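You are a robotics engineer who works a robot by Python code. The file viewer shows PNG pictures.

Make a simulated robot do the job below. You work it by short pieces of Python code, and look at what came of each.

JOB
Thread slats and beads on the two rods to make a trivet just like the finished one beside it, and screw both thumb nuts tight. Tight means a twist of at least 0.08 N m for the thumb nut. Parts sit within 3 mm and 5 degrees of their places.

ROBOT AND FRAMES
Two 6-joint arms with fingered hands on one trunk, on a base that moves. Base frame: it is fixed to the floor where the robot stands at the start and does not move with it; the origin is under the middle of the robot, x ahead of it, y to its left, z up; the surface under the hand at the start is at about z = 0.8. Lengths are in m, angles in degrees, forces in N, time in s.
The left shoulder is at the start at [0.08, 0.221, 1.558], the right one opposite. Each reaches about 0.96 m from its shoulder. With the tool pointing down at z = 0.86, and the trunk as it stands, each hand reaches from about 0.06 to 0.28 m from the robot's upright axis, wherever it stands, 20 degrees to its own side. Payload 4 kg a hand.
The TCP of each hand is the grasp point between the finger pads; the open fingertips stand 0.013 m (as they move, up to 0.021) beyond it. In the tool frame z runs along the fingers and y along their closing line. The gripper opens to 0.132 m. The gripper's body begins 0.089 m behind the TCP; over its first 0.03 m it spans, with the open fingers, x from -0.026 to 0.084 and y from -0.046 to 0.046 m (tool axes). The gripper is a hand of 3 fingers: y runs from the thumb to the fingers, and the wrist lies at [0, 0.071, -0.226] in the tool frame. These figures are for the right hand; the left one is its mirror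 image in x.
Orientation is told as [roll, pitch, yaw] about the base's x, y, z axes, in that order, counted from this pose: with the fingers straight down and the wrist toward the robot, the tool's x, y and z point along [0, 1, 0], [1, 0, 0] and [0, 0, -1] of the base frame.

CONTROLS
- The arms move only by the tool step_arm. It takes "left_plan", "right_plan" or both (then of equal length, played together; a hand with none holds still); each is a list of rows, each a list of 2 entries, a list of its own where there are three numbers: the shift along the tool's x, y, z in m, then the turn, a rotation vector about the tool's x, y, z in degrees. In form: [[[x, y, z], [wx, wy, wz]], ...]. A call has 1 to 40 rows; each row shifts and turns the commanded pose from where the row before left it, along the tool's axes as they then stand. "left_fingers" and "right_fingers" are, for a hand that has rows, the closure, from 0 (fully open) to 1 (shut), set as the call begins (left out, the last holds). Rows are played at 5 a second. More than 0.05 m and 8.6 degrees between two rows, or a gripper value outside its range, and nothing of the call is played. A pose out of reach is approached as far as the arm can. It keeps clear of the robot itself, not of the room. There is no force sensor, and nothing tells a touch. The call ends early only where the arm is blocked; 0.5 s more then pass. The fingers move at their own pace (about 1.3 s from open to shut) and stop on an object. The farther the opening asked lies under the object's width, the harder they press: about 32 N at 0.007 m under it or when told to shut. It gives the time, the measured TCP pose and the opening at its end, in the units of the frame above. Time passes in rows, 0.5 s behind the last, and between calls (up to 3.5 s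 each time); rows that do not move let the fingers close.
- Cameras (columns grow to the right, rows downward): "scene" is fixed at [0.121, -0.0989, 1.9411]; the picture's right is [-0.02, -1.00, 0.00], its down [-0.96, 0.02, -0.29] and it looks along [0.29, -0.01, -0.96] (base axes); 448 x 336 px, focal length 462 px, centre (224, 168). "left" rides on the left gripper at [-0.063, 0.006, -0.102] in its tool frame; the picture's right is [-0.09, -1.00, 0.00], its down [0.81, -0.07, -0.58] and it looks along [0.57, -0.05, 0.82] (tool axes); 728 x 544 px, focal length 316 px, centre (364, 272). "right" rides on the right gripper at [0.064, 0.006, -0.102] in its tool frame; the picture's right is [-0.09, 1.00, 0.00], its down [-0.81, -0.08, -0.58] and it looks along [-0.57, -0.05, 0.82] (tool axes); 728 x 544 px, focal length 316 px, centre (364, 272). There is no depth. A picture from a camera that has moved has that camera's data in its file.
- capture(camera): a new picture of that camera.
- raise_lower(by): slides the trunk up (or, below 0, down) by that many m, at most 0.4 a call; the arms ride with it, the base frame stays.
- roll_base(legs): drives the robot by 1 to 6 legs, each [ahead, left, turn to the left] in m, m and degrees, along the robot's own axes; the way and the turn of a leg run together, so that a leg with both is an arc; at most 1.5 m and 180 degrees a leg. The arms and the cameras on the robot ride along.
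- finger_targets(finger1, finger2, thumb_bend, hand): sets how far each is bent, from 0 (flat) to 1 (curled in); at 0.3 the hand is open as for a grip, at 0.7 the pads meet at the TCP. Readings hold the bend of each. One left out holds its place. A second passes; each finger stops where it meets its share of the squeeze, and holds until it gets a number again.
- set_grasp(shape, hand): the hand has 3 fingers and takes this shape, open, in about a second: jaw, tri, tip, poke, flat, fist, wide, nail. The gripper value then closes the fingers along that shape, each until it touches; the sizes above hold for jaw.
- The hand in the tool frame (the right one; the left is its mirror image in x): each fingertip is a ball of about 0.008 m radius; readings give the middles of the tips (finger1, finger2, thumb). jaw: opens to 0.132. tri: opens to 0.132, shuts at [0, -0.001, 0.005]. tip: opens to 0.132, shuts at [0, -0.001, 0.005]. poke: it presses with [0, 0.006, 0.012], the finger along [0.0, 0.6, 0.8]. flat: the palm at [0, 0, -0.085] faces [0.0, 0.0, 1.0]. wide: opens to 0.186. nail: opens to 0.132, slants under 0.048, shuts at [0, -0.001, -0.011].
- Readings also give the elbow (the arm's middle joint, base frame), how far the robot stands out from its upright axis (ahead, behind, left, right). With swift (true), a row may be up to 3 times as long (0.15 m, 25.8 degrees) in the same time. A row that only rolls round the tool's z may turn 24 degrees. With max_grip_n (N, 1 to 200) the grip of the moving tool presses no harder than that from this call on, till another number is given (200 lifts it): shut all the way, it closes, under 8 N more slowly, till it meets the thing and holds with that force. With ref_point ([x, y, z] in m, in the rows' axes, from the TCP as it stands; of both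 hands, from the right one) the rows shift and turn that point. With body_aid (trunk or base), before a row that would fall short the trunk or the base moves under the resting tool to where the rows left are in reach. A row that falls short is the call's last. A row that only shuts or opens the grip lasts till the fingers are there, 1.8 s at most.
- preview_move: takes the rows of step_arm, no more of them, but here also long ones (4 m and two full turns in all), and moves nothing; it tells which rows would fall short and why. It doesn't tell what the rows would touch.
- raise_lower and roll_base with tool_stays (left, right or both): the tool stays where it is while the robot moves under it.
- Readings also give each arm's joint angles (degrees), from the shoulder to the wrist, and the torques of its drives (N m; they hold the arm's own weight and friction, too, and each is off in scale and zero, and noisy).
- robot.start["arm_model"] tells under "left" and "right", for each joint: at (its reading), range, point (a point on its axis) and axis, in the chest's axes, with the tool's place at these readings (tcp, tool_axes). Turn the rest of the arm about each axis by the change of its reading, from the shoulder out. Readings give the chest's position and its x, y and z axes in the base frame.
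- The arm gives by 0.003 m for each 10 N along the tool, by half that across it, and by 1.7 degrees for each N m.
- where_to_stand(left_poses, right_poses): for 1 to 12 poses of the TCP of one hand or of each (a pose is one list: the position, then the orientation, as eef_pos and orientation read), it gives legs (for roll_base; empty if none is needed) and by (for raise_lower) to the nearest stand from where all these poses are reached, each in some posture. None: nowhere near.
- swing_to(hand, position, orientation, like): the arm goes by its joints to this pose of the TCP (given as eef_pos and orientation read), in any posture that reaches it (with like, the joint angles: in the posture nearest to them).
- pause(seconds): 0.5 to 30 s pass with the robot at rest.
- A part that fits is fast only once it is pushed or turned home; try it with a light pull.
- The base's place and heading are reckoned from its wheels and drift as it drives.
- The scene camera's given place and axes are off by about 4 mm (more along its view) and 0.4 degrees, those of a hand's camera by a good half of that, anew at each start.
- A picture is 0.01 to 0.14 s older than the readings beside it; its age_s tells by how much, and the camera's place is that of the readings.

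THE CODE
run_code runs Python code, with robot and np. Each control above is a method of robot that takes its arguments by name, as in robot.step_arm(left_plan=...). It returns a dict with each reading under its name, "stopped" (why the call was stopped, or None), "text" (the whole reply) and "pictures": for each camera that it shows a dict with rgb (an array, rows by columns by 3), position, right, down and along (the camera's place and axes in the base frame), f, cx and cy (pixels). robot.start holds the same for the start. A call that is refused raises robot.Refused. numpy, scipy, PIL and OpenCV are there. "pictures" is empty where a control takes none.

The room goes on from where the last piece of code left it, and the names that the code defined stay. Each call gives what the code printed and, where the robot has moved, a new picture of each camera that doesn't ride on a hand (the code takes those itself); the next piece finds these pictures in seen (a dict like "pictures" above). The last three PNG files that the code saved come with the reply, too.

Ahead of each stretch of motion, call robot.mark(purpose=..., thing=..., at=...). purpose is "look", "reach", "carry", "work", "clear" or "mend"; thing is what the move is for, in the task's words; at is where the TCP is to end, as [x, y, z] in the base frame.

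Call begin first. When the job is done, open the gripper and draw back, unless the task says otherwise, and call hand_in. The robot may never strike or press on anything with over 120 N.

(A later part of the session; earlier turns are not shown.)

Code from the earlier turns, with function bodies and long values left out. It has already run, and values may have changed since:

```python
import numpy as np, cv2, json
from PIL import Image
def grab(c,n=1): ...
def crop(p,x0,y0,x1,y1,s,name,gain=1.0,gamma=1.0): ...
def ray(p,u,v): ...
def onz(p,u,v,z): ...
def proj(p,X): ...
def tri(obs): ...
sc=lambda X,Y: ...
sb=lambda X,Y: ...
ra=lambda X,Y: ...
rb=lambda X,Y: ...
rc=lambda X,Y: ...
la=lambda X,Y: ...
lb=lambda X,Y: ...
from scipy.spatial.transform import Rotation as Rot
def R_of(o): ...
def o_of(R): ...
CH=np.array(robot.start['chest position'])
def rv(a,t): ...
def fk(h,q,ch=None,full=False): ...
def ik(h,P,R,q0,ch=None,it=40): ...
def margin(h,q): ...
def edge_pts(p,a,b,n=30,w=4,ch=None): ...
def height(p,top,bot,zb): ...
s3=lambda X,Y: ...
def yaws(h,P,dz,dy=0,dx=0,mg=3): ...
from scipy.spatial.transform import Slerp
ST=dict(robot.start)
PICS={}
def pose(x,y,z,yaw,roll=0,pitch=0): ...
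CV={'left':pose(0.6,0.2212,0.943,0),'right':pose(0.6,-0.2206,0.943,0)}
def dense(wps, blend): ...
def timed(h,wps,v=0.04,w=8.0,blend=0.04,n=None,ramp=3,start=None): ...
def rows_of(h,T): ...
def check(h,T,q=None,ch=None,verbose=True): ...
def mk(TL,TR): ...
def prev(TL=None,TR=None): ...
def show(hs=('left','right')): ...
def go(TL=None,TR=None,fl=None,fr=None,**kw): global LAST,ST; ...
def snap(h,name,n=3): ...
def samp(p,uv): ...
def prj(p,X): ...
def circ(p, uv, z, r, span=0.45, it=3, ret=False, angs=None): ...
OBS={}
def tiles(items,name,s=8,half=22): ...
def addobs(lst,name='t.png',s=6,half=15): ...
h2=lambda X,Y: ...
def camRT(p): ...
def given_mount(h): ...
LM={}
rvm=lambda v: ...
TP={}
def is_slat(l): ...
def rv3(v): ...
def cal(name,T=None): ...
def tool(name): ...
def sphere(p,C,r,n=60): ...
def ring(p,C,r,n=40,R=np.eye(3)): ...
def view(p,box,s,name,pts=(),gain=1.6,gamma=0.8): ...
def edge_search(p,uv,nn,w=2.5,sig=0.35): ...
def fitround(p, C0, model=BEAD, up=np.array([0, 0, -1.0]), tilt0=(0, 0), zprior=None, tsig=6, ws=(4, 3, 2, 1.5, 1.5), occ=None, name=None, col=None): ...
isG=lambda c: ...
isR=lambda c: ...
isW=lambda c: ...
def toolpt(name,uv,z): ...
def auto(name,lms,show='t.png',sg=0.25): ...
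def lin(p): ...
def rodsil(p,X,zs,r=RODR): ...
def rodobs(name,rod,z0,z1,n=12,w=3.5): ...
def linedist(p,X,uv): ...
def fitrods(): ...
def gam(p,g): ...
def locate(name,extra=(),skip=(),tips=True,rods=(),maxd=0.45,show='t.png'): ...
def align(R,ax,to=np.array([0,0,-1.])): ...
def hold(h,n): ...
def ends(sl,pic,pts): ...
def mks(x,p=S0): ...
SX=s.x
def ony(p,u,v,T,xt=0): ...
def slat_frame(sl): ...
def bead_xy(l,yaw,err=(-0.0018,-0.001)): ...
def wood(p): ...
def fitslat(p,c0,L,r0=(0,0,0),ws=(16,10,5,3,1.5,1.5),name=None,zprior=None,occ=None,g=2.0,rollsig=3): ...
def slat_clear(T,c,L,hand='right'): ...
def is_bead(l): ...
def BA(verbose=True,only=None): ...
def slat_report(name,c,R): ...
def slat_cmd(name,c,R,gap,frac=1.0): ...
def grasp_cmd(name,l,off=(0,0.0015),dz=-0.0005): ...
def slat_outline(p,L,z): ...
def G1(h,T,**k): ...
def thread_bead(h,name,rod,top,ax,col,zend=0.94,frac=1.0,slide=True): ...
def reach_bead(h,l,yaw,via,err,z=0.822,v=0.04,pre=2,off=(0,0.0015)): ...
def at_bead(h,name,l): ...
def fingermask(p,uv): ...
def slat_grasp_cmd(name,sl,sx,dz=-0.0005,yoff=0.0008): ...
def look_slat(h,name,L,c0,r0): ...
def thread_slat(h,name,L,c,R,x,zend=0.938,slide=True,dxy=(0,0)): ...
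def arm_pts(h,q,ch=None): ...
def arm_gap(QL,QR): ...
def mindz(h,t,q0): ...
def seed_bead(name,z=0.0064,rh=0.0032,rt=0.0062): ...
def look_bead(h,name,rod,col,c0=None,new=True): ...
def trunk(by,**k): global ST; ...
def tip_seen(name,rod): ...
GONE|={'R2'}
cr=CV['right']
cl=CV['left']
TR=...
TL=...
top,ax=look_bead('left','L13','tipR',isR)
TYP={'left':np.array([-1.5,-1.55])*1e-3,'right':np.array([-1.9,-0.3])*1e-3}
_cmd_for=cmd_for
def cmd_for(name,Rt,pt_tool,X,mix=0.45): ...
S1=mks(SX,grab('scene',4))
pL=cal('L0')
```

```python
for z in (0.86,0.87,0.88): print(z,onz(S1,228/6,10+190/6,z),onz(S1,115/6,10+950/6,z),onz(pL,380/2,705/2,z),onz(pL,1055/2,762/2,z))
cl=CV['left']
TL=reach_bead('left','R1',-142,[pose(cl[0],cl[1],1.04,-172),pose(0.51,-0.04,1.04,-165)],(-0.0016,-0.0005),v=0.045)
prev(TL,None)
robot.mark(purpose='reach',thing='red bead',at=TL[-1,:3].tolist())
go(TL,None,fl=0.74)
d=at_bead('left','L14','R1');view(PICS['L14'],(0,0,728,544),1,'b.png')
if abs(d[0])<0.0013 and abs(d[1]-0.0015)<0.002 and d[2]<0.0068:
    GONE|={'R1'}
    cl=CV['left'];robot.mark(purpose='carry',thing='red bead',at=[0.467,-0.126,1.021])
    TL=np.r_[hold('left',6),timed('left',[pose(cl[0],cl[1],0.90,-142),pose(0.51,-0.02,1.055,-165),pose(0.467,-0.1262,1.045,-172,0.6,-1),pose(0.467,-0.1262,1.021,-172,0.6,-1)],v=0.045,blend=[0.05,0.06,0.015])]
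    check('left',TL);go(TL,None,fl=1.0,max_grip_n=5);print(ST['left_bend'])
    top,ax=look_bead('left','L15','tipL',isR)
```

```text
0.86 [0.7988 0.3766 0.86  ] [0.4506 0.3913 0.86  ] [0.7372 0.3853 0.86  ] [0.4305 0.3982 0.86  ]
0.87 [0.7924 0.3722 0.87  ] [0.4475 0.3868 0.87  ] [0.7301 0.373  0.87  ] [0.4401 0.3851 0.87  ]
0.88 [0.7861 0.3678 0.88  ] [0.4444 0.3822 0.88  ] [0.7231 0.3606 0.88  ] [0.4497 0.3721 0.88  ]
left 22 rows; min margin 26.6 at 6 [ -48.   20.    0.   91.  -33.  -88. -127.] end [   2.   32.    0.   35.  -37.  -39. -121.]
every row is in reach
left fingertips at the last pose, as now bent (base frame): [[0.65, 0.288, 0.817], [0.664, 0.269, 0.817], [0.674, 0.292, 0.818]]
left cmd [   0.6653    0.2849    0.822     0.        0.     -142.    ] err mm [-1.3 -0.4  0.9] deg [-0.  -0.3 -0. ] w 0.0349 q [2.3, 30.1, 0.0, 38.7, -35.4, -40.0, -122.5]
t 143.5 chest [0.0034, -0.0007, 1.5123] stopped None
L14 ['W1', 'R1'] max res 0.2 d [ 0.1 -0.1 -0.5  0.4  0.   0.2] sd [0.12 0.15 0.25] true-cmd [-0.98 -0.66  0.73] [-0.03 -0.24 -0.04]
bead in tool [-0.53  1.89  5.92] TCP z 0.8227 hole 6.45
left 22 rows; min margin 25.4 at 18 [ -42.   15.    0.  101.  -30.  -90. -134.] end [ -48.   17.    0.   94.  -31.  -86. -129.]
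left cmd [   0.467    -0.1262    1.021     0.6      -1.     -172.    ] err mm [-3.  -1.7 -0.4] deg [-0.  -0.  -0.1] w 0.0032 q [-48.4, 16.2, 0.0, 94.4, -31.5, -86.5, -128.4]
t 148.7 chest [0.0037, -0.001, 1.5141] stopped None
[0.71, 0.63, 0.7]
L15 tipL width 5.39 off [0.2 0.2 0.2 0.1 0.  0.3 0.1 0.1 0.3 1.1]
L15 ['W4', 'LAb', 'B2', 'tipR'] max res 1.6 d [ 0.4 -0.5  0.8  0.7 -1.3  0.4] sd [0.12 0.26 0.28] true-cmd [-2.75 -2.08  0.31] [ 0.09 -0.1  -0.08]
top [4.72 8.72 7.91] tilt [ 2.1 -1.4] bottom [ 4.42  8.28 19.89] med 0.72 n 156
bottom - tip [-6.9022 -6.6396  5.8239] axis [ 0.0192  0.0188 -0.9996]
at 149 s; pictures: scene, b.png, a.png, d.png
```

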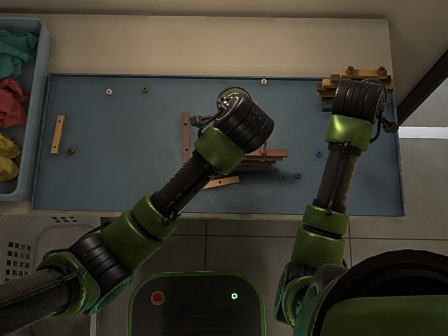

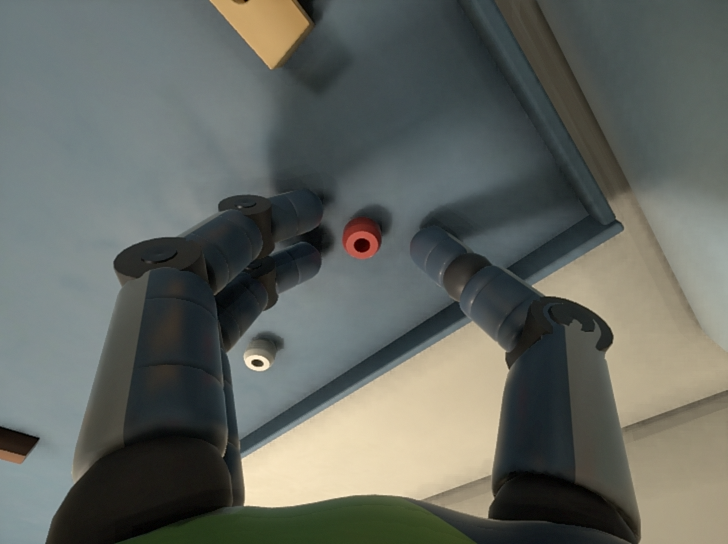

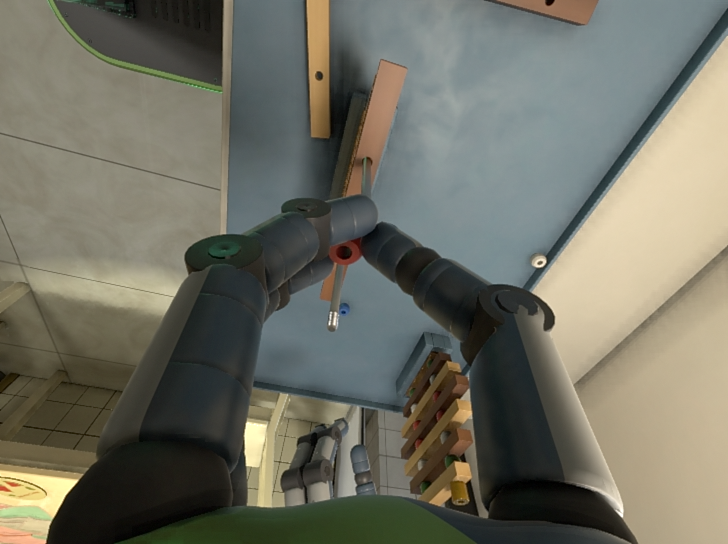

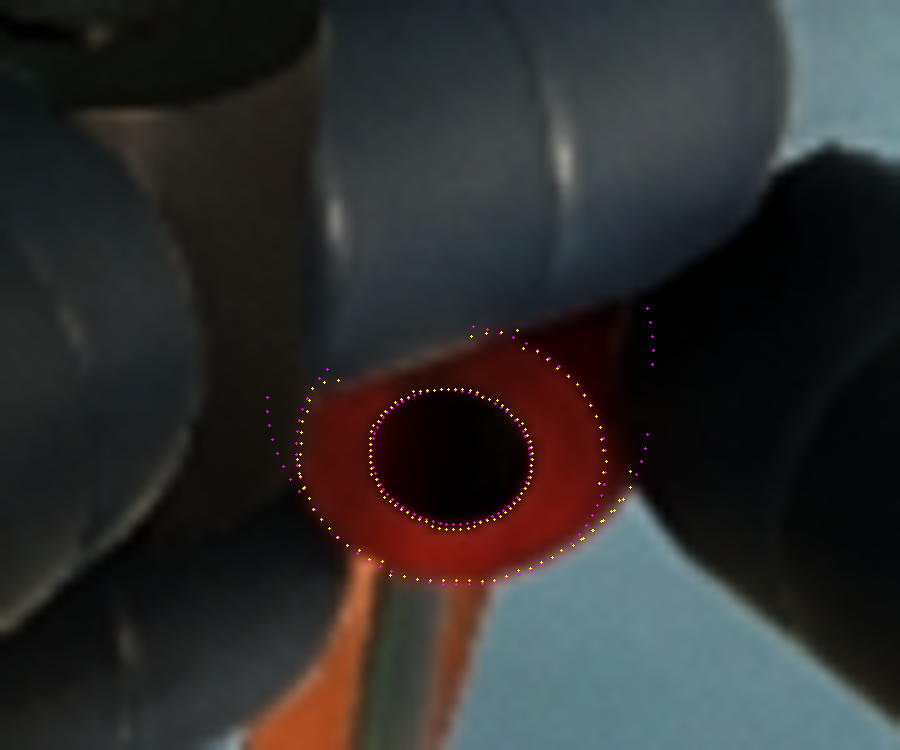

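```python
print(ST['left_fingertips'],ST['left_gripper_width'])
p=tool('L15');view(p,(305,205,400,285),12,'a.png',[sphere(p,np.array(t),0.008) for t in ST['left_fingertips']],gain=3.0,gamma=0.7)
def occ(Q): return (Q[:,1]<(252.5-(Q[:,0]-330)*0.29-6.0))
for g in (1.0,1.6,2.1):
    fitround(gam(p,g),top,tilt0=(2,-1),col=isR,ws=(1.5,1.5,1.2))
    fitround(gam(p,g),top,tilt0=(2,-1),col=isR,ws=(1.5,1.5,1.2),zprior=(0.0064,0.0004))
for nm,c0 in (('L13',[0.0002,0.0006,0.0065]),('L10',[-0.0021,0.0041,0.0063])):
    for g in (1.0,1.6,2.1): fitround(gam(tool(nm),g),c0,col=isR,ws=(1.5,1.5,1.2))
```

```text
[[-0.0117, 0.0038, 0.0056], [0.0124, 0.0197, 0.0058], [-0.0001, -0.0064, 0.0047]] 0.0032
top [4.77 8.75 8.  ] tilt [ 1.5 -2.1] bottom [ 4.32  8.44 19.98] med 0.43 n 148
top [4.54 8.75 7.63] tilt [ 1.6 -2.5] bottom [ 4.01  8.41 19.61] med 0.43 n 148
top [4.68 8.73 7.85] tilt [ 1.9 -1.8] bottom [ 4.3   8.35 19.83] med 0.54 n 153
top [3.86 8.73 6.52] tilt [ 2.4 -3.1] bottom [ 3.2   8.22 18.49] med 0.49 n 151
top [4.59 8.72 7.71] tilt [ 2.2 -1.7] bottom [ 4.23  8.25 19.69] med 0.69 n 156
top [3.82 8.71 6.47] tilt [ 2.9 -3.1] bottom [ 3.18  8.11 18.44] med 0.61 n 155
top [0.57 0.6  7.14] tilt [ 0.2 -1.5] bottom [ 0.24  0.57 19.13] med 0.4 n 181
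top [0.34 0.59 6.74] tilt [-0.  -1.6] bottom [ 0.01  0.59 18.74] med 0.48 n 181
top [0.19 0.57 6.47] tilt [-0.1 -1.8] bottom [-0.17  0.6  18.46] med 0.62 n 181
top [-1.96  4.13  6.67] tilt [0.1 0.4] bottom [-1.88  4.11 18.67] med 0.52 n 187
top [-2.04  4.12  6.5 ] tilt [ 0.1 -0.1] bottom [-2.07  4.09 18.5 ] med 0.7 n 189
top [-2.11  4.1   6.32] tilt [-0.1 -0.8] bottom [-2.28  4.12 18.31] med 0.82 n 187
at 149 s; pictures: a.png
```

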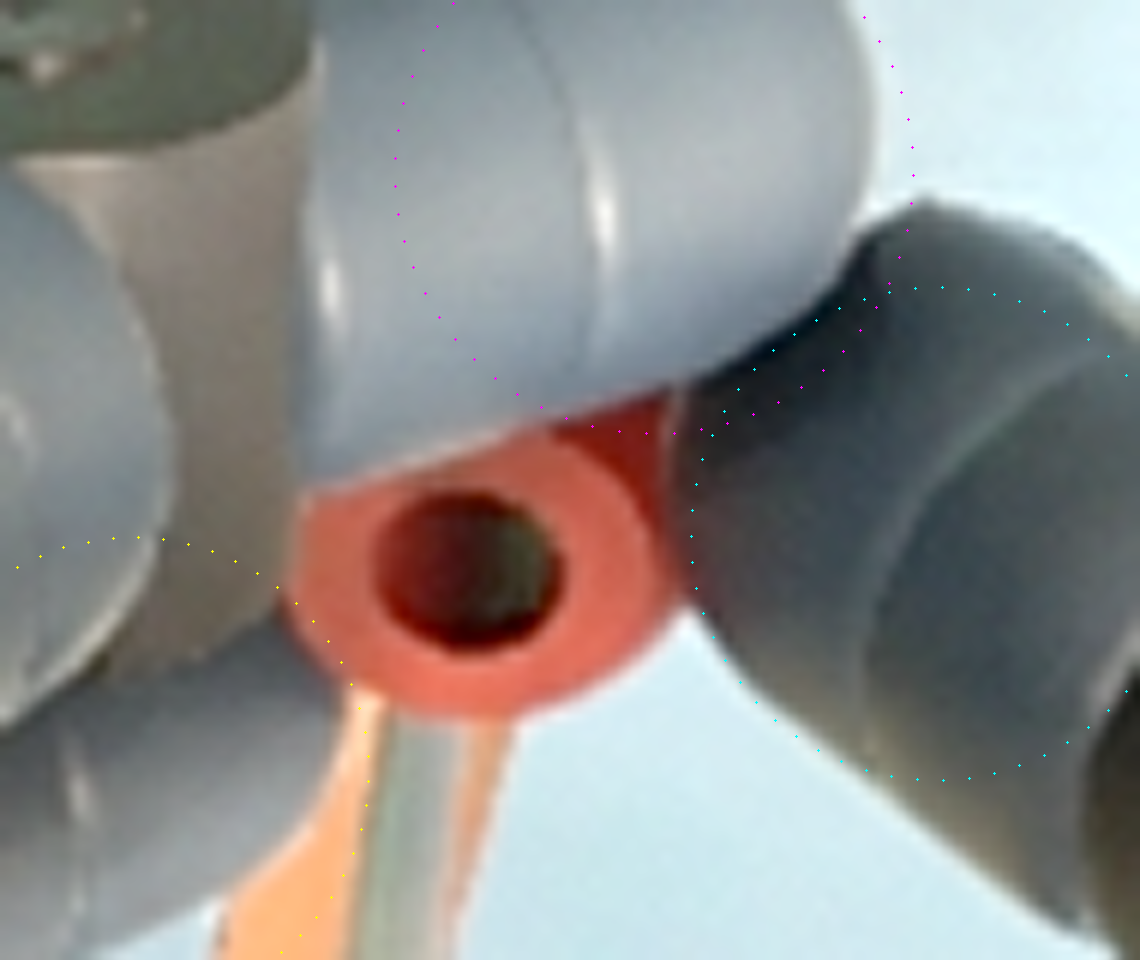

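```python
top=np.array([4.35,8.72,7.3])*1e-3;ax=rv3(np.radians([2.2,-2.2,0]))@np.array([0,0,1.]);bb=top+ax*0.012
T=TP['L15'];Rt=Slerp([0,1],Rot.from_matrix([T[1],align(T[1],ax)]))(0.7).as_matrix()
w1=cmd_for('L15',Rt,bb,LM['tipL']+[0,0,0.003]);print(w1)
robot.mark(purpose='carry',thing='red bead',at=w1[:3].tolist())
go(timed('left',[w1],v=0.004,w=1.5,ramp=1.5),None);print(ST['left_bend'])
t3,a3=look_bead('left','L16','tipL',isR,c0=top)
T=TP['L16'];print('with adopted depth',(T[0]+T[1]@bb-LM['tipL'])*1e3)
```

```text
[   0.4736   -0.1199    1.0173    1.7736   -1.9189 -172.0288]
left cmd [   0.4736   -0.1199    1.0173    1.7736   -1.9189 -172.0288] err mm [-1.9 -1.6 -0. ] deg [ 0.1 -0.1  0. ] w 0.0032 q [-46.6, 15.8, 0.0, 94.5, -29.5, -85.1, -129.0]
t 149.9 chest [0.0037, -0.001, 1.5141] stopped None
[0.71, 0.63, 0.7]
L16 tipL width 5.02 off [1.  0.5 0.6 0.1]
L16 ['LAb', 'B2', 'tipR'] max res 1.8 d [-0.5 -0.2  0.3  0.8 -0.8 -0.4] sd [0.13 0.27 0.26] true-cmd [-2.29 -2.24  0.37] [ 0.11 -0.16 -0.05]
top [4.66 8.73 7.82] tilt [ 2.3 -1.7] bottom [ 4.31  8.26 19.8 ] med 0.73 n 159
bottom - tip [-0.0366 -0.8296  2.5475] axis [ 0.0089  0.001  -1.    ]
with adopted depth [-0.0796 -0.3988  3.0543]
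at 150 s; pictures: scene, a.png, d.png
```

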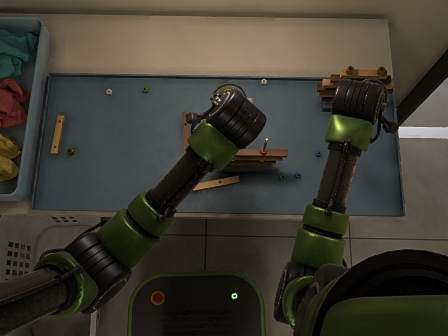

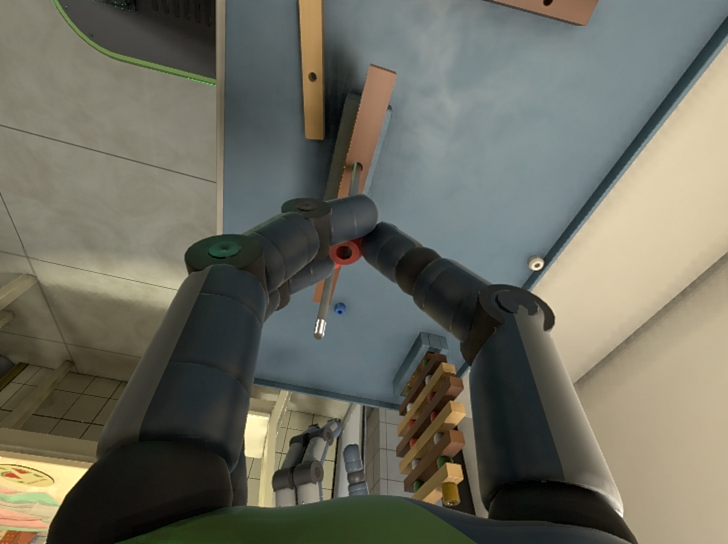

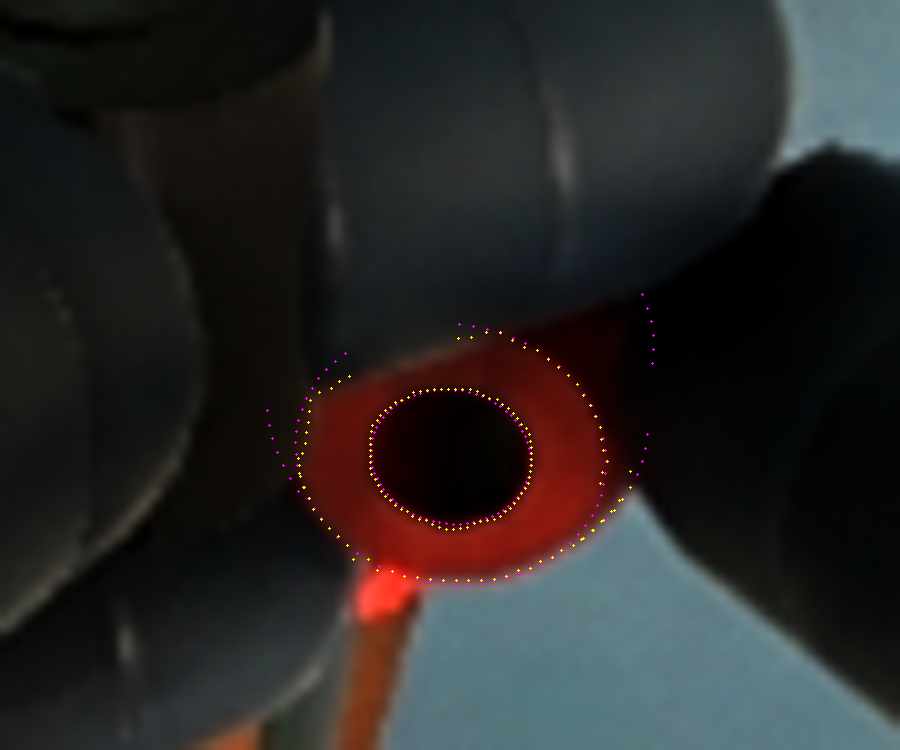

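```python
c=CV['left'].copy();c[1]+=0.0004;w1=c.copy();w1[2]-=0.001;w2=c.copy();w2[2]-=0.0095
robot.mark(purpose='carry',thing='red bead',at=[c[0],c[1],0.934])
go(timed('left',[w1,w2],v=0.002,blend=0.0005,ramp=1),None);print(ST['left_bend'])
t4,a4=look_bead('left','L17','tipL',isR,c0=t3);sh=prj(tool('L17'),t4)-prj(tool('L17'),t3);print('shift',sh)
if np.linalg.norm(sh)<1.6 and np.degrees(np.linalg.norm(a4-a3))<5:
    c=CV['left'].copy();c[2]=0.935;go(timed('left',[c],v=0.014),None)
    p=snap('left','L17d',1);view(p,(270,150,440,330),4,'c.png',gain=1.8)
```

```text
left cmd [   0.4736   -0.1195    1.0078    1.7736   -1.9189 -172.0288] err mm [-0.2 -1.3  1.4] deg [ 0.1 -0.1  0. ] w 0.004 q [-46.3, 15.5, 0.0, 93.4, -29.4, -83.8, -128.4]
t 151.7 chest [0.0034, -0.0009, 1.5141] stopped None
[0.72, 0.63, 0.7]
L17 tipL width 5.19 off [ 1.3  1.2  1.4 -0.9]
L17 ['W4', 'LAb', 'B2', 'tipR'] max res 5.7 d [-0.5 -0.4 -0.3  0.4 -2.4 -0.7] sd [0.16 0.25 0.21] true-cmd [-1.69 -2.06  1.18] [ 0.05 -0.26 -0.06]
top [1.92 9.23 1.89] tilt [4.6 5.1] bottom [ 2.98  8.27 13.81] med 0.69 n 170
bottom - tip [ 0.5456  1.2578 -0.2072] axis [ 0.0672 -0.1103 -0.9916]
shift [-1.6383  1.9474]
at 152 s; pictures: scene, a.png, d.png
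```

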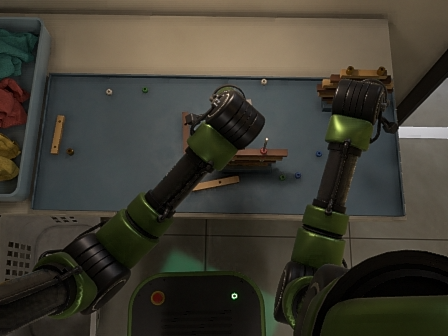

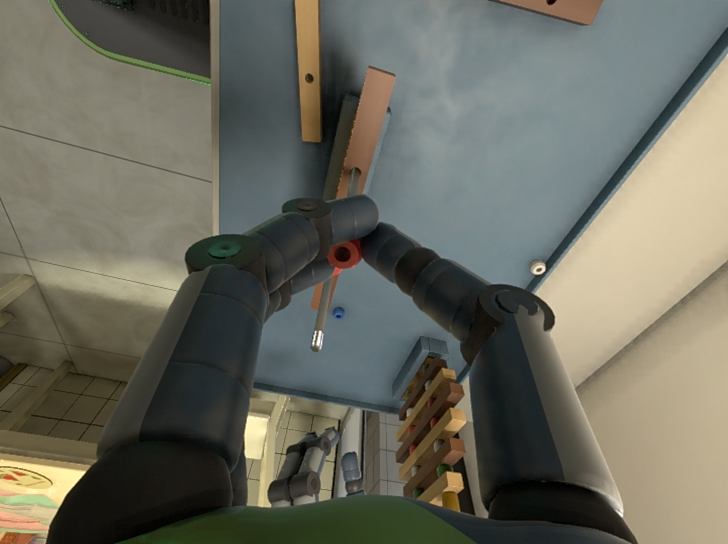

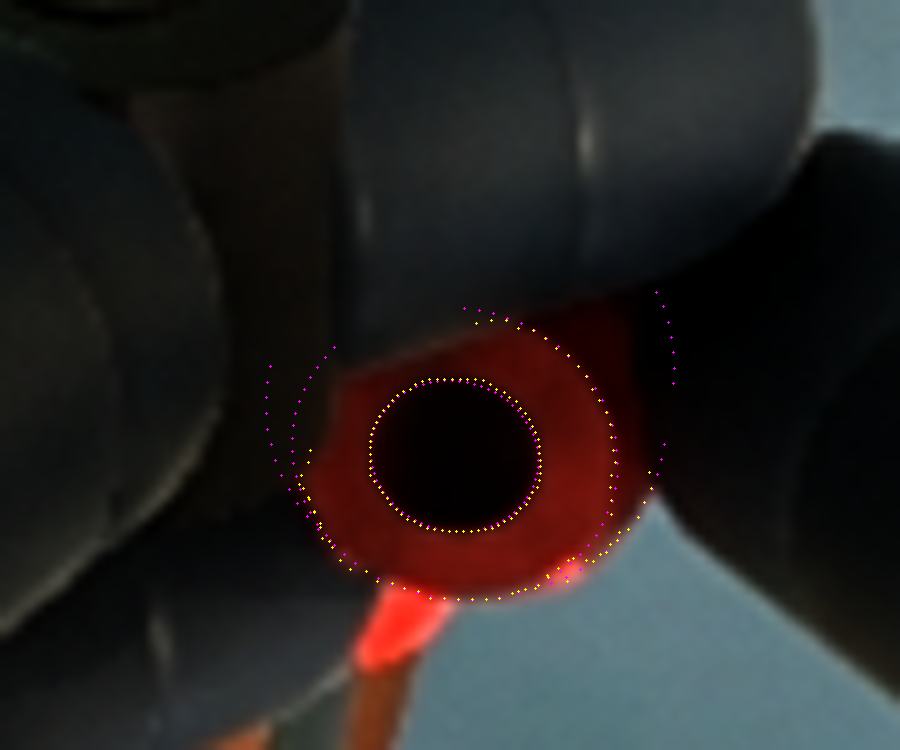

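```python
ims=[]
for nm in ('L15','L16','L17'):
    p=cal(nm)
    ims.append(view(p,(295,150,385,360),5,None,[rodsil(p,LM['tipL'],np.linspace(0.91,0.9958,25))[:2],rodsil(p,LM['tipR'],np.linspace(0.92,0.9958,25))[:2],np.r_[ring(p,LM['tipR'],0.0019,16),ring(p,LM['B2'],0.0032,12)]],2.2))
Image.fromarray(np.hstack(ims)).save('a.png')
print(ST['left_fingertips'],ST['left_joint torques'])
for nm in ('L15','L16','L17'):
    p=cal(nm);print(nm,{l:(prj(p,LM[l])-o[:2]).round(2).tolist() for (n_,l),o in OBS.items() if n_==nm})
ims=[view(PICS[nm],(315,222,385,285),10,None,gain=4,gamma=0.7) for nm in ('L16','L17')]
Image.fromarray(np.hstack(ims)).save('b.png')
```

```text
[[-0.0118, 0.0047, 0.0051], [0.0124, 0.0197, 0.0058], [0.0, -0.0061, 0.0032]] [0.66, 14.15, 1.45, 4.22, -0.55, 0.52, 0.03]
L15 {'W4': [0.01, -0.07], 'LAb': [0.12, -0.02], 'B2': [0.15, -0.18], 'tipR': [0.02, 0.32]}
L16 {'LAb': [0.17, -0.01], 'B2': [0.05, -0.31], 'tipR': [-0.07, 0.21]}
L17 {'W4': [-0.08, -0.3], 'LAb': [0.44, 0.07], 'B2': [0.12, -0.18], 'tipR': [-0.51, 0.07]}
at 152 s; pictures: a.png, b.png
```

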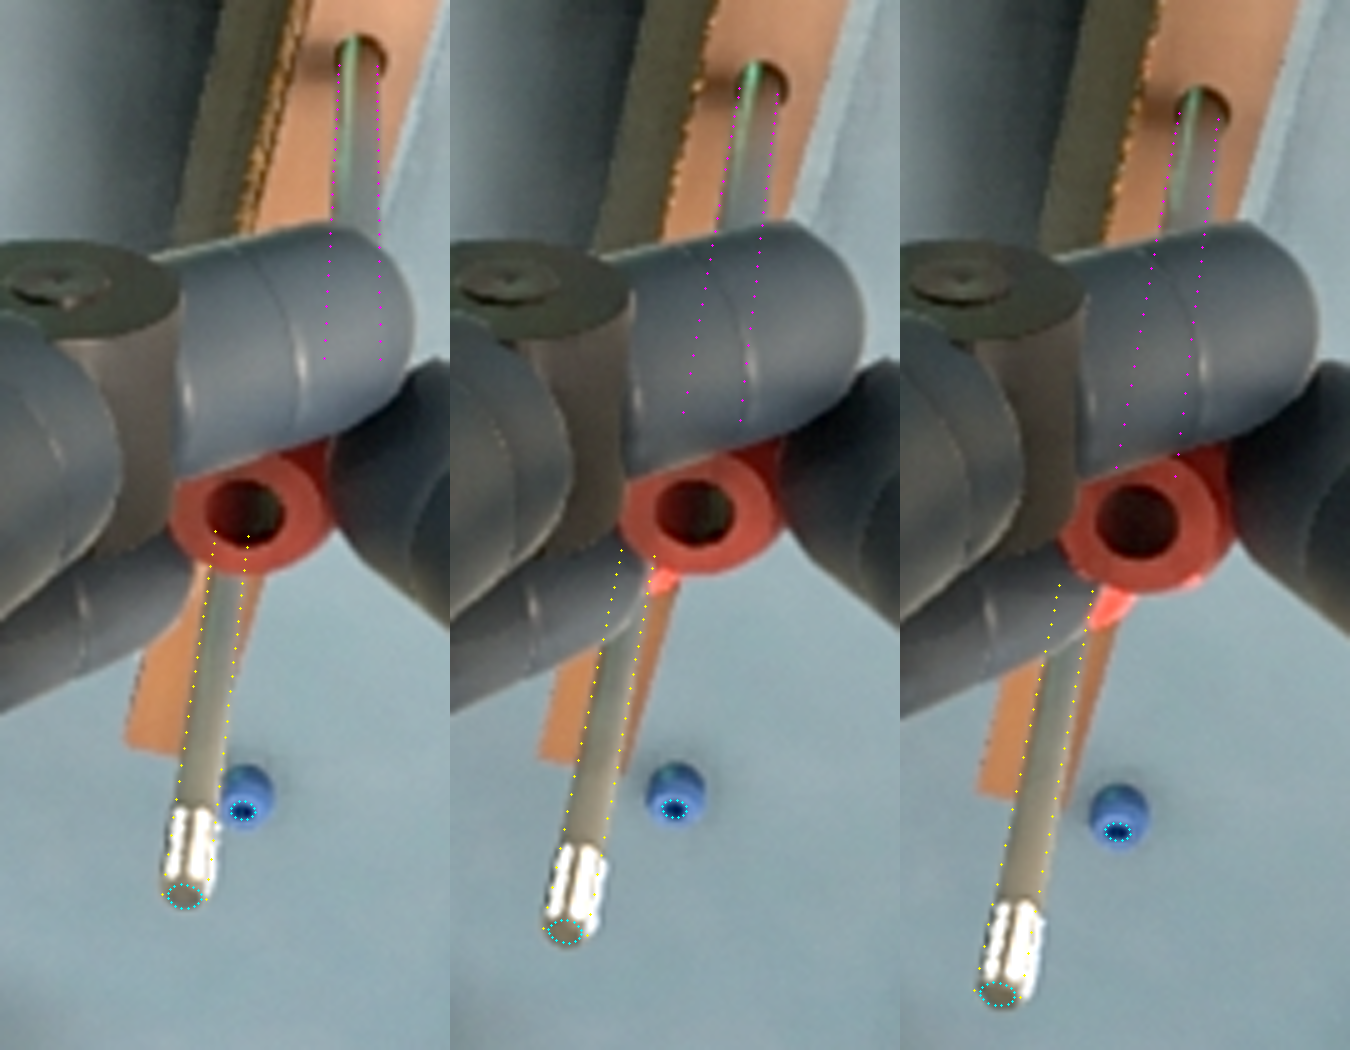

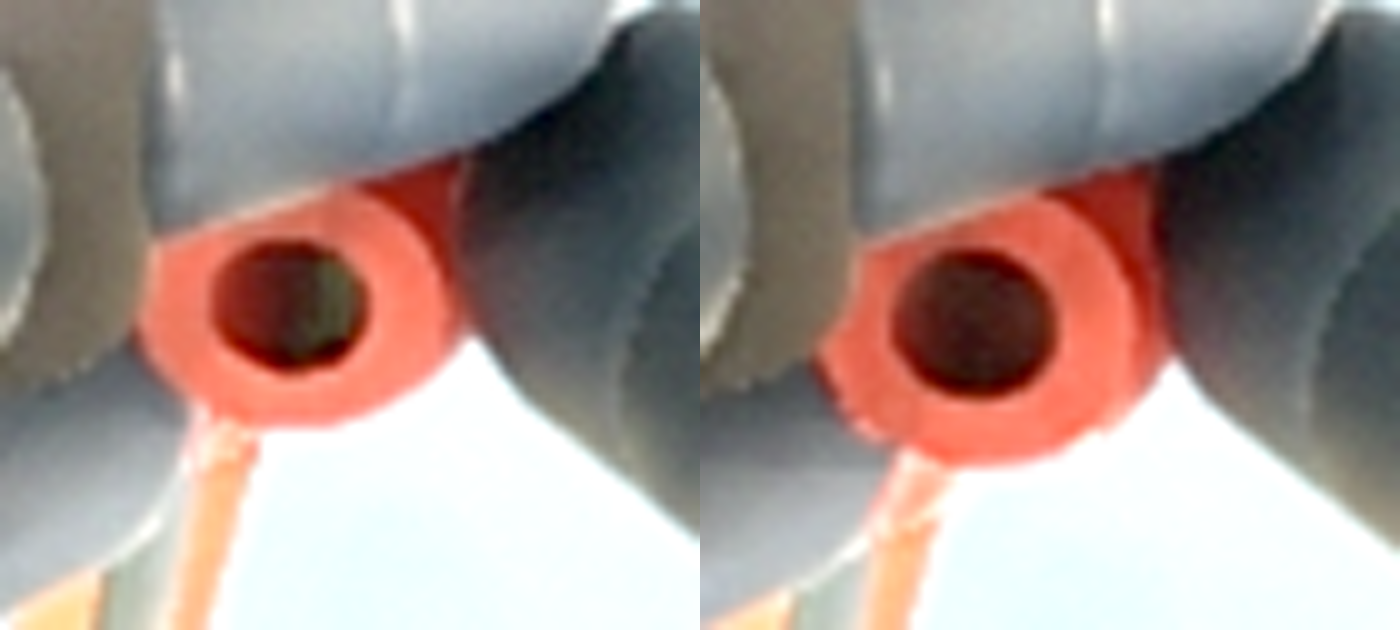

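```python
T=TP['L17'];bb=t4+a4*0.012;Rt=Slerp([0,1],Rot.from_matrix([T[1],align(T[1],a4)]))(0.85).as_matrix()
w1=cmd_for('L17',Rt,bb,LM['tipL']+[0.0002,0,0.002],mix=0);w1[2]+=0.0008;print(w1)
w0=CV['left'].copy();w0[2]+=0.0025
robot.mark(purpose='mend',thing='red bead',at=w1[:3].tolist())
TL=timed('left',[w0,w1],v=0.002,w=2,blend=0.001,ramp=1);check('left',TL)
go(TL,None);print(ST['left_bend'],ST['left_fingertips'])
t5,a5=look_bead('left','L18','tipL',isR,c0=t4)
p=cal('L18');view(p,(280,140,400,370),5,'b.png',[rodsil(p,LM['tipL'],np.linspace(0.91,0.9958,25))[:2],rodsil(p,LM['tipR'],np.linspace(0.92,0.9958,25))[:2],np.r_[ring(p,LM['tipR'],0.0019,16),ring(p,LM['B2'],0.0032,12)]],2.2)
print('shift',prj(tool('L18'),t5)-prj(tool('L18'),t4))
```

```text
[   0.4741   -0.122     1.0107   -4.0275   -4.4175 -171.7354]
left 5 rows; min margin 27.1 at 4 [ -47.   20.    0.   87.  -30.  -88. -131.] end [ -47.   20.    0.   87.  -30.  -88. -131.]
left cmd [   0.4741   -0.122     1.0107   -4.0275   -4.4175 -171.7354] err mm [-1.3 -0.7 -0.3] deg [-0.  -0.   0.1] w 0.0026 q [-47.1, 19.7, 0.0, 88.1, -30.7, -88.4, -130.7]
t 153.9 chest [0.0038, -0.0012, 1.5141] stopped None
[0.72, 0.63, 0.7] [[-0.0118, 0.0044, 0.0045], [0.0127, 0.0196, 0.0027], [-0.0004, -0.0066, 0.0043]]
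L18 tipL width 5.11 off [-0.8 -0.9  1. ]
L18 ['W4', 'LAb', 'D1a', 'B2', 'tipR'] max res 3.3 d [-0.1 -0.6  0.4  0.7  0.1 -1.4] sd [0.17 0.24 0.2 ] true-cmd [-1.04 -2.03 -0.26] [ 0.04  0.03 -0.01]
top [2.45 8.97 2.72] tilt [0.2 1.1] bottom [ 2.67  8.92 14.72] med 0.73 n 159
bottom - tip [0.0176 0.2759 0.5809] axis [-0.0805  0.0411 -0.9959]
shift [0.7266 0.0707]
at 154 s; pictures: scene, a.png, d.png, b.png
```

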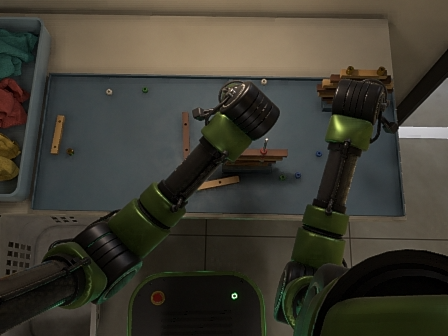

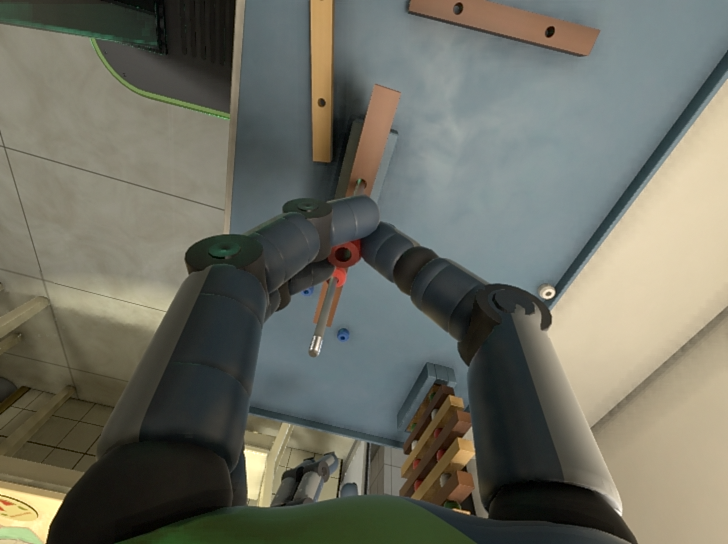

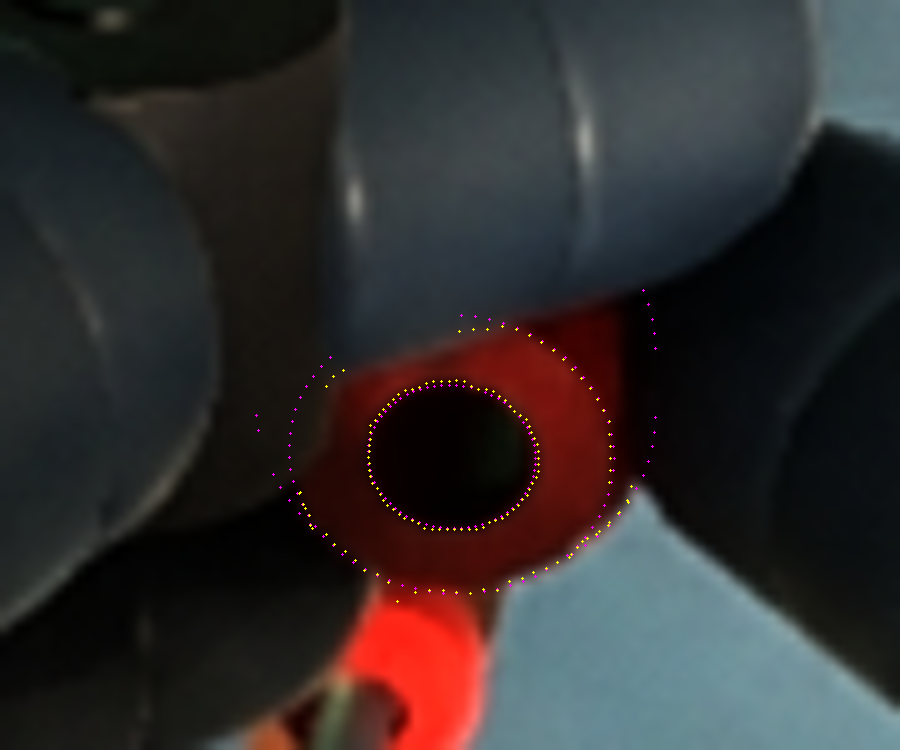

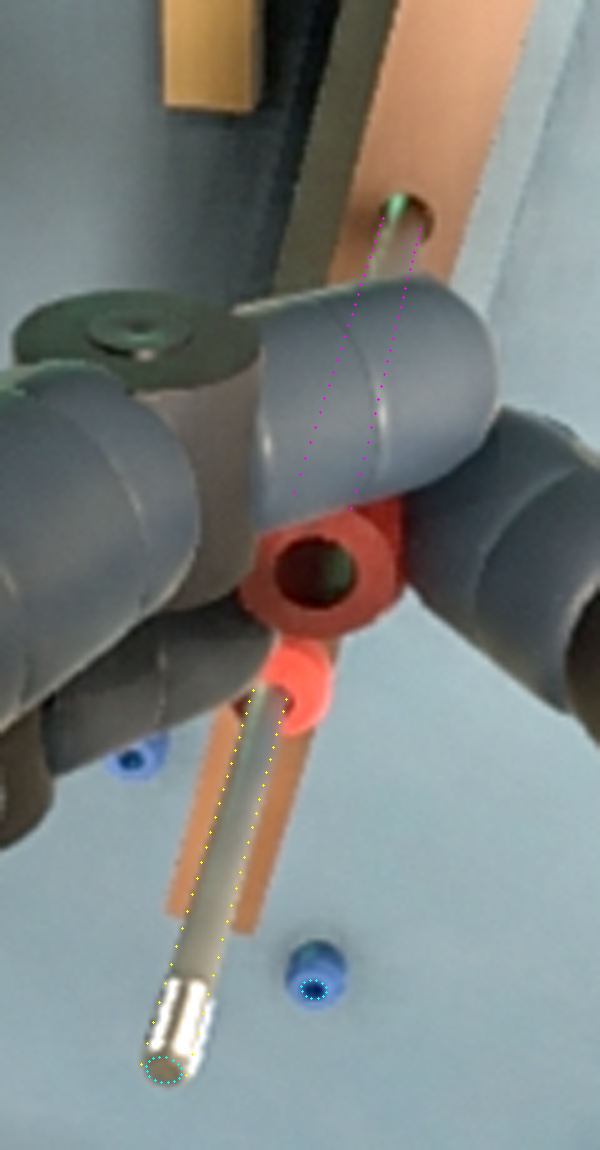

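```python
T=TP['L18'];bb=t5+a5*0.012;Rt=Slerp([0,1],Rot.from_matrix([T[1],align(T[1],a5)]))(0.65).as_matrix()
w1=cmd_for('L18',Rt,bb,LM['tipL']+[0.0,-0.0002,0.0006],mix=0);w2=w1.copy();w2[2]-=0.005;print(w1)
robot.mark(purpose='mend',thing='red bead',at=w2[:3].tolist())
TL=np.r_[timed('left',[w1],v=0.002,w=1.5,ramp=1),timed('left',[w2],v=0.0015,ramp=0.6,start=w1)]
go(TL,None);print(ST['left_bend'],ST['left_fingertips'])
t6,a6=look_bead('left','L19','tipL',isR,c0=t5)
print('shift',prj(tool('L19'),t6)-prj(tool('L19'),t5))
ims=[view(PICS[nm],(315,222,385,285),10,None,gain=4,gamma=0.7) for nm in ('L18','L19')]
Image.fromarray(np.hstack(ims)).save('b.png')
```

```text
[   0.4733   -0.1221    1.0112   -2.0801   -1.6635 -171.8373]
left cmd [   0.4733   -0.1221    1.0062   -2.0801   -1.6635 -171.8373] err mm [-3.2  0.4 -0.6] deg [-0.1  0.  -0.1] w 0.0026 q [-47.7, 17.3, 0.0, 90.5, -32.1, -85.8, -128.8]
t 155.7 chest [0.0037, -0.0012, 1.5141] stopped None
[0.72, 0.63, 0.7] [[-0.0118, 0.0044, 0.0045], [0.0127, 0.0196, 0.0027], [-0.0004, -0.0066, 0.0043]]
L19 tipL width 4.92 off [-0.1 -0.9  0.1 -0.6]
L19 ['W4', 'LAb', 'D1a', 'B2', 'tipR'] max res 2.5 d [ 1.  -0.6  0.2 -0.1  1.   0.3] sd [0.15 0.24 0.2 ] true-cmd [-1.68 -0.84 -0.05] [-0.07  0.05 -0.02]
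top [2.13 8.97 2.25] tilt [1.4 0.3] bottom [ 2.2   8.68 14.25] med 0.78 n 153
bottom - tip [-0.454   1.4491 -3.6993] axis [-0.0099  0.028  -0.9996]
shift [-0.0312 -0.0503]
at 156 s; pictures: scene, a.png, d.png, b.png
```

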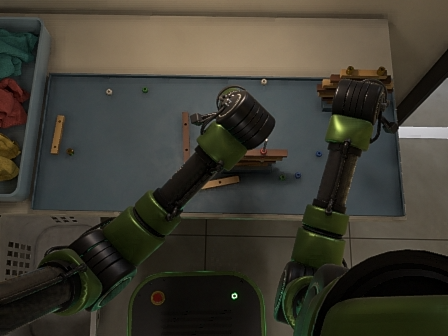

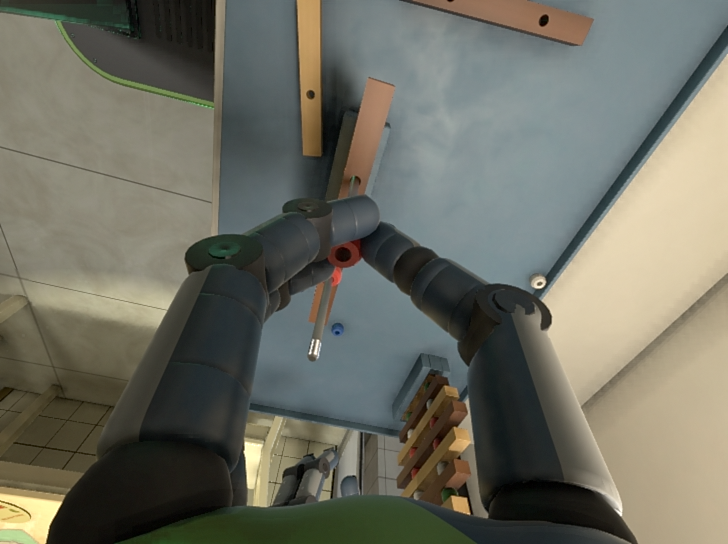

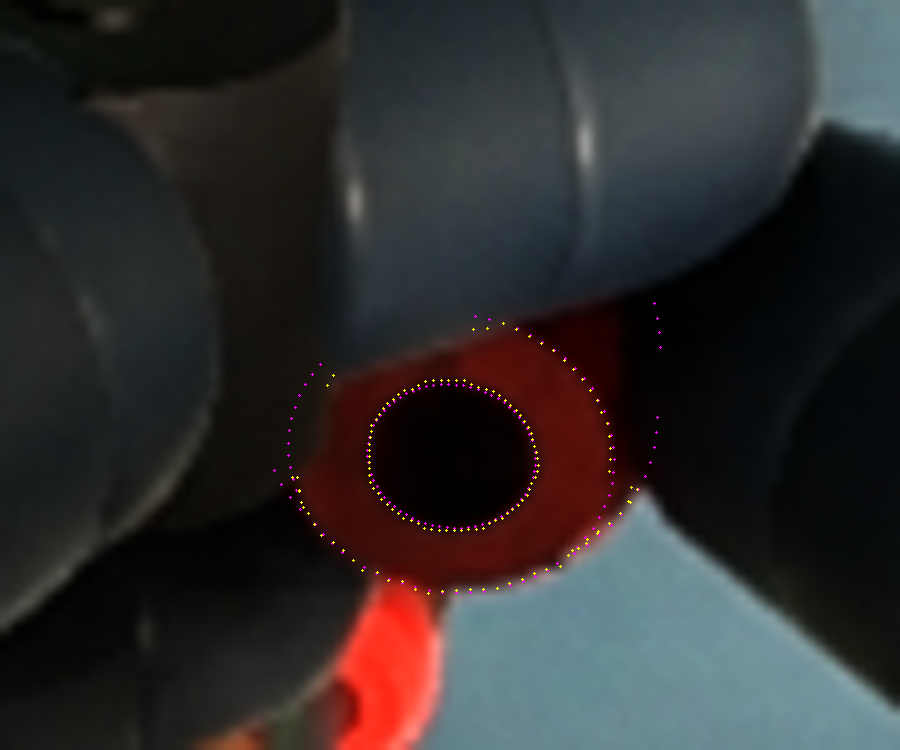

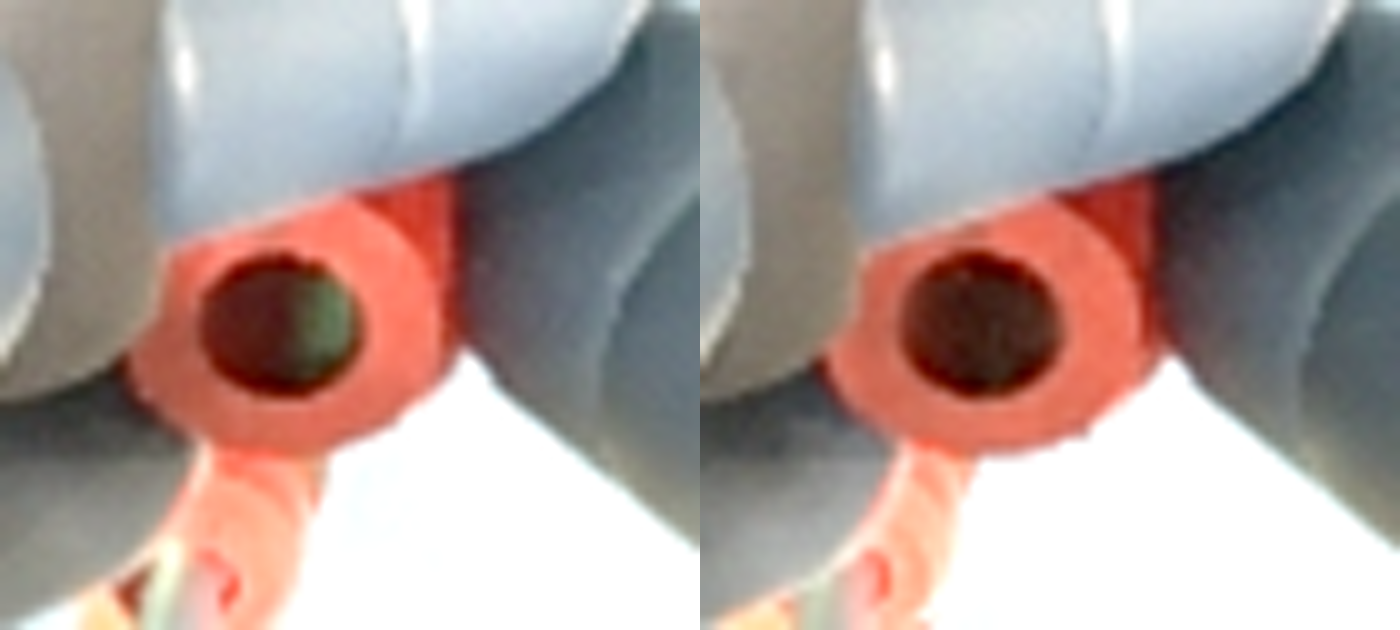

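```python
c=CV['left'].copy();c[1]-=0.0005;c[0]+=0.0002;c[2]-=0.013
robot.mark(purpose='carry',thing='red bead',at=[c[0],c[1],0.933])
go(timed('left',[c],v=0.004,ramp=1),None)
p=snap('left','L20');view(p,(300,200,400,300),8,'b.png',gain=2.5)
```

```text
left cmd [   0.4735   -0.1226    0.9932   -2.0801   -1.6635 -171.8373] err mm [-1.6 -0.6  0.2] deg [-0.1  0.  -0.1] w 0.0026 q [-47.7, 17.0, 0.0, 88.6, -32.2, -84.0, -127.7]
t 156.9 chest [0.0037, -0.0012, 1.5141] stopped None
at 157 s; pictures: scene, b.png
```

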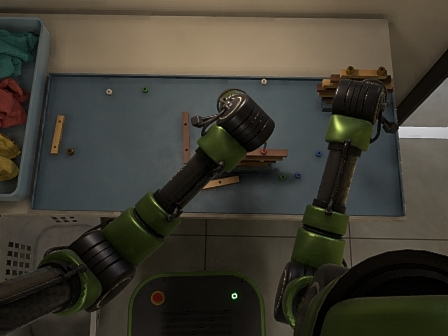

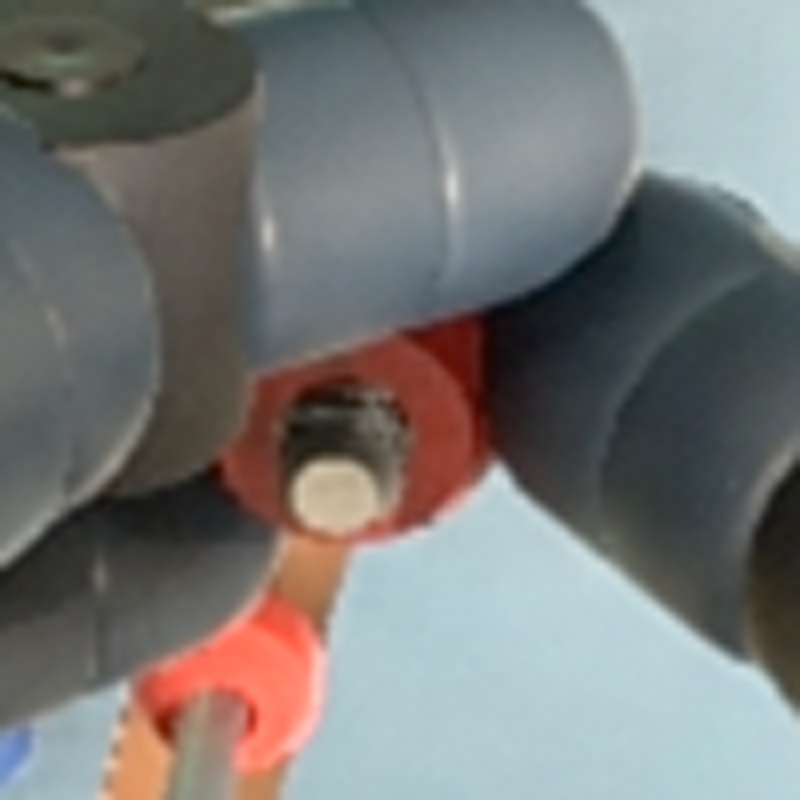

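```python
c=CV['left'].copy();c[2]=0.934
go(timed('left',[c],v=0.014),None)
p=snap('left','L20d',1);view(p,(270,150,440,330),4,'c.png',gain=1.8)
m,u=slat_frame('LA');yw=-180+np.degrees(np.arctan2(-u[0],u[1]));g=m+0.027*u-R_of([0,0,yw])@[0,0.0005,0];print(g,yw)
gx,gy=g[0]+0.0015,g[1]+0.001
TL=np.r_[hold('left',2),timed('left',[pose(0.468,-0.07,0.94,-172),pose(0.425,-0.02,0.935,yw),pose(gx,gy+0.004,0.89,yw),pose(gx,gy,0.826,yw)],v=0.025,blend=[0.02,0.03,0.02]),[pose(gx,gy,0.8222,yw)]]
prev(TL,None);print(TL[:,:3].round(3).T)
robot.mark(purpose='reach',thing='long light slat',at=[gx,gy,0.822])
go(TL,None,fl=0.74)
p=snap('left','L21');view(p,(0,0,728,544),2,'a.png');T=locate('L21',extra=('LAa','LAb'),show=None);print(T[0],[T[1].T@(LM[l]-T[0]) for l in ('LAa','LAb')])
```

```text
left cmd [   0.4735   -0.1226    0.934    -2.0801   -1.6635 -171.8373] err mm [-1.3 -1.4  0.2] deg [ 0.  -0.1 -0.1] w 0.0026 q [-47.7, 16.4, 0.0, 79.7, -33.1, -76.0, -122.5]
t 158.8 chest [0.0037, -0.0011, 1.5141] stopped None
[ 0.4048 -0.0333  0.8176] -170.32487605503286
left 15 rows; min margin 39.7 at 0 [ -47.   17.    0.   78.  -33.  -75. -123.] end [ -46.   -0.    0.   81.  -37.  -61. -112.]
every row is in reach
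left fingertips at the last pose, as now bent (base frame): [[0.399, -0.022, 0.818], [0.387, -0.048, 0.818], [0.411, -0.032, 0.818]]
[[ 0.473  0.473  0.473  0.471  0.469  0.46   0.445  0.428  0.415  0.408  0.406  0.406  0.406  0.406  0.406]
 [-0.123 -0.123 -0.116 -0.103 -0.083 -0.061 -0.043 -0.027 -0.024 -0.028 -0.03  -0.031 -0.032 -0.032 -0.032]
 [ 0.934  0.934  0.935  0.936  0.938  0.939  0.937  0.931  0.912  0.89   0.866  0.846  0.833  0.826  0.822]]
left cmd [   0.4063   -0.0323    0.8222    0.        0.     -170.3249] err mm [ 0.3 -0.4  1.2] deg [ 0.1  0.  -0.2] w 0.0341 q [-46.3, -0.6, 0.0, 81.9, -37.3, -61.8, -111.9]
t 163.1 chest [0.001, -0.0009, 1.5134] stopped None
L21 ['D1b', 'LAa', 'LAb'] max res 0.3 d [-0.8 -0.2 -0.1  0.3 -0.2  0.1] sd [0.07 0.09 0.13] true-cmd [-1.61 -0.92  0.51] [ 0.13 -0.02 -0.16]
[ 0.4047 -0.0332  0.8227] [array([-0.0079,  0.0004,  0.0051]), array([0.0621, 0.0002, 0.005 ])]
at 163 s; pictures: scene, c.png, a.png
```

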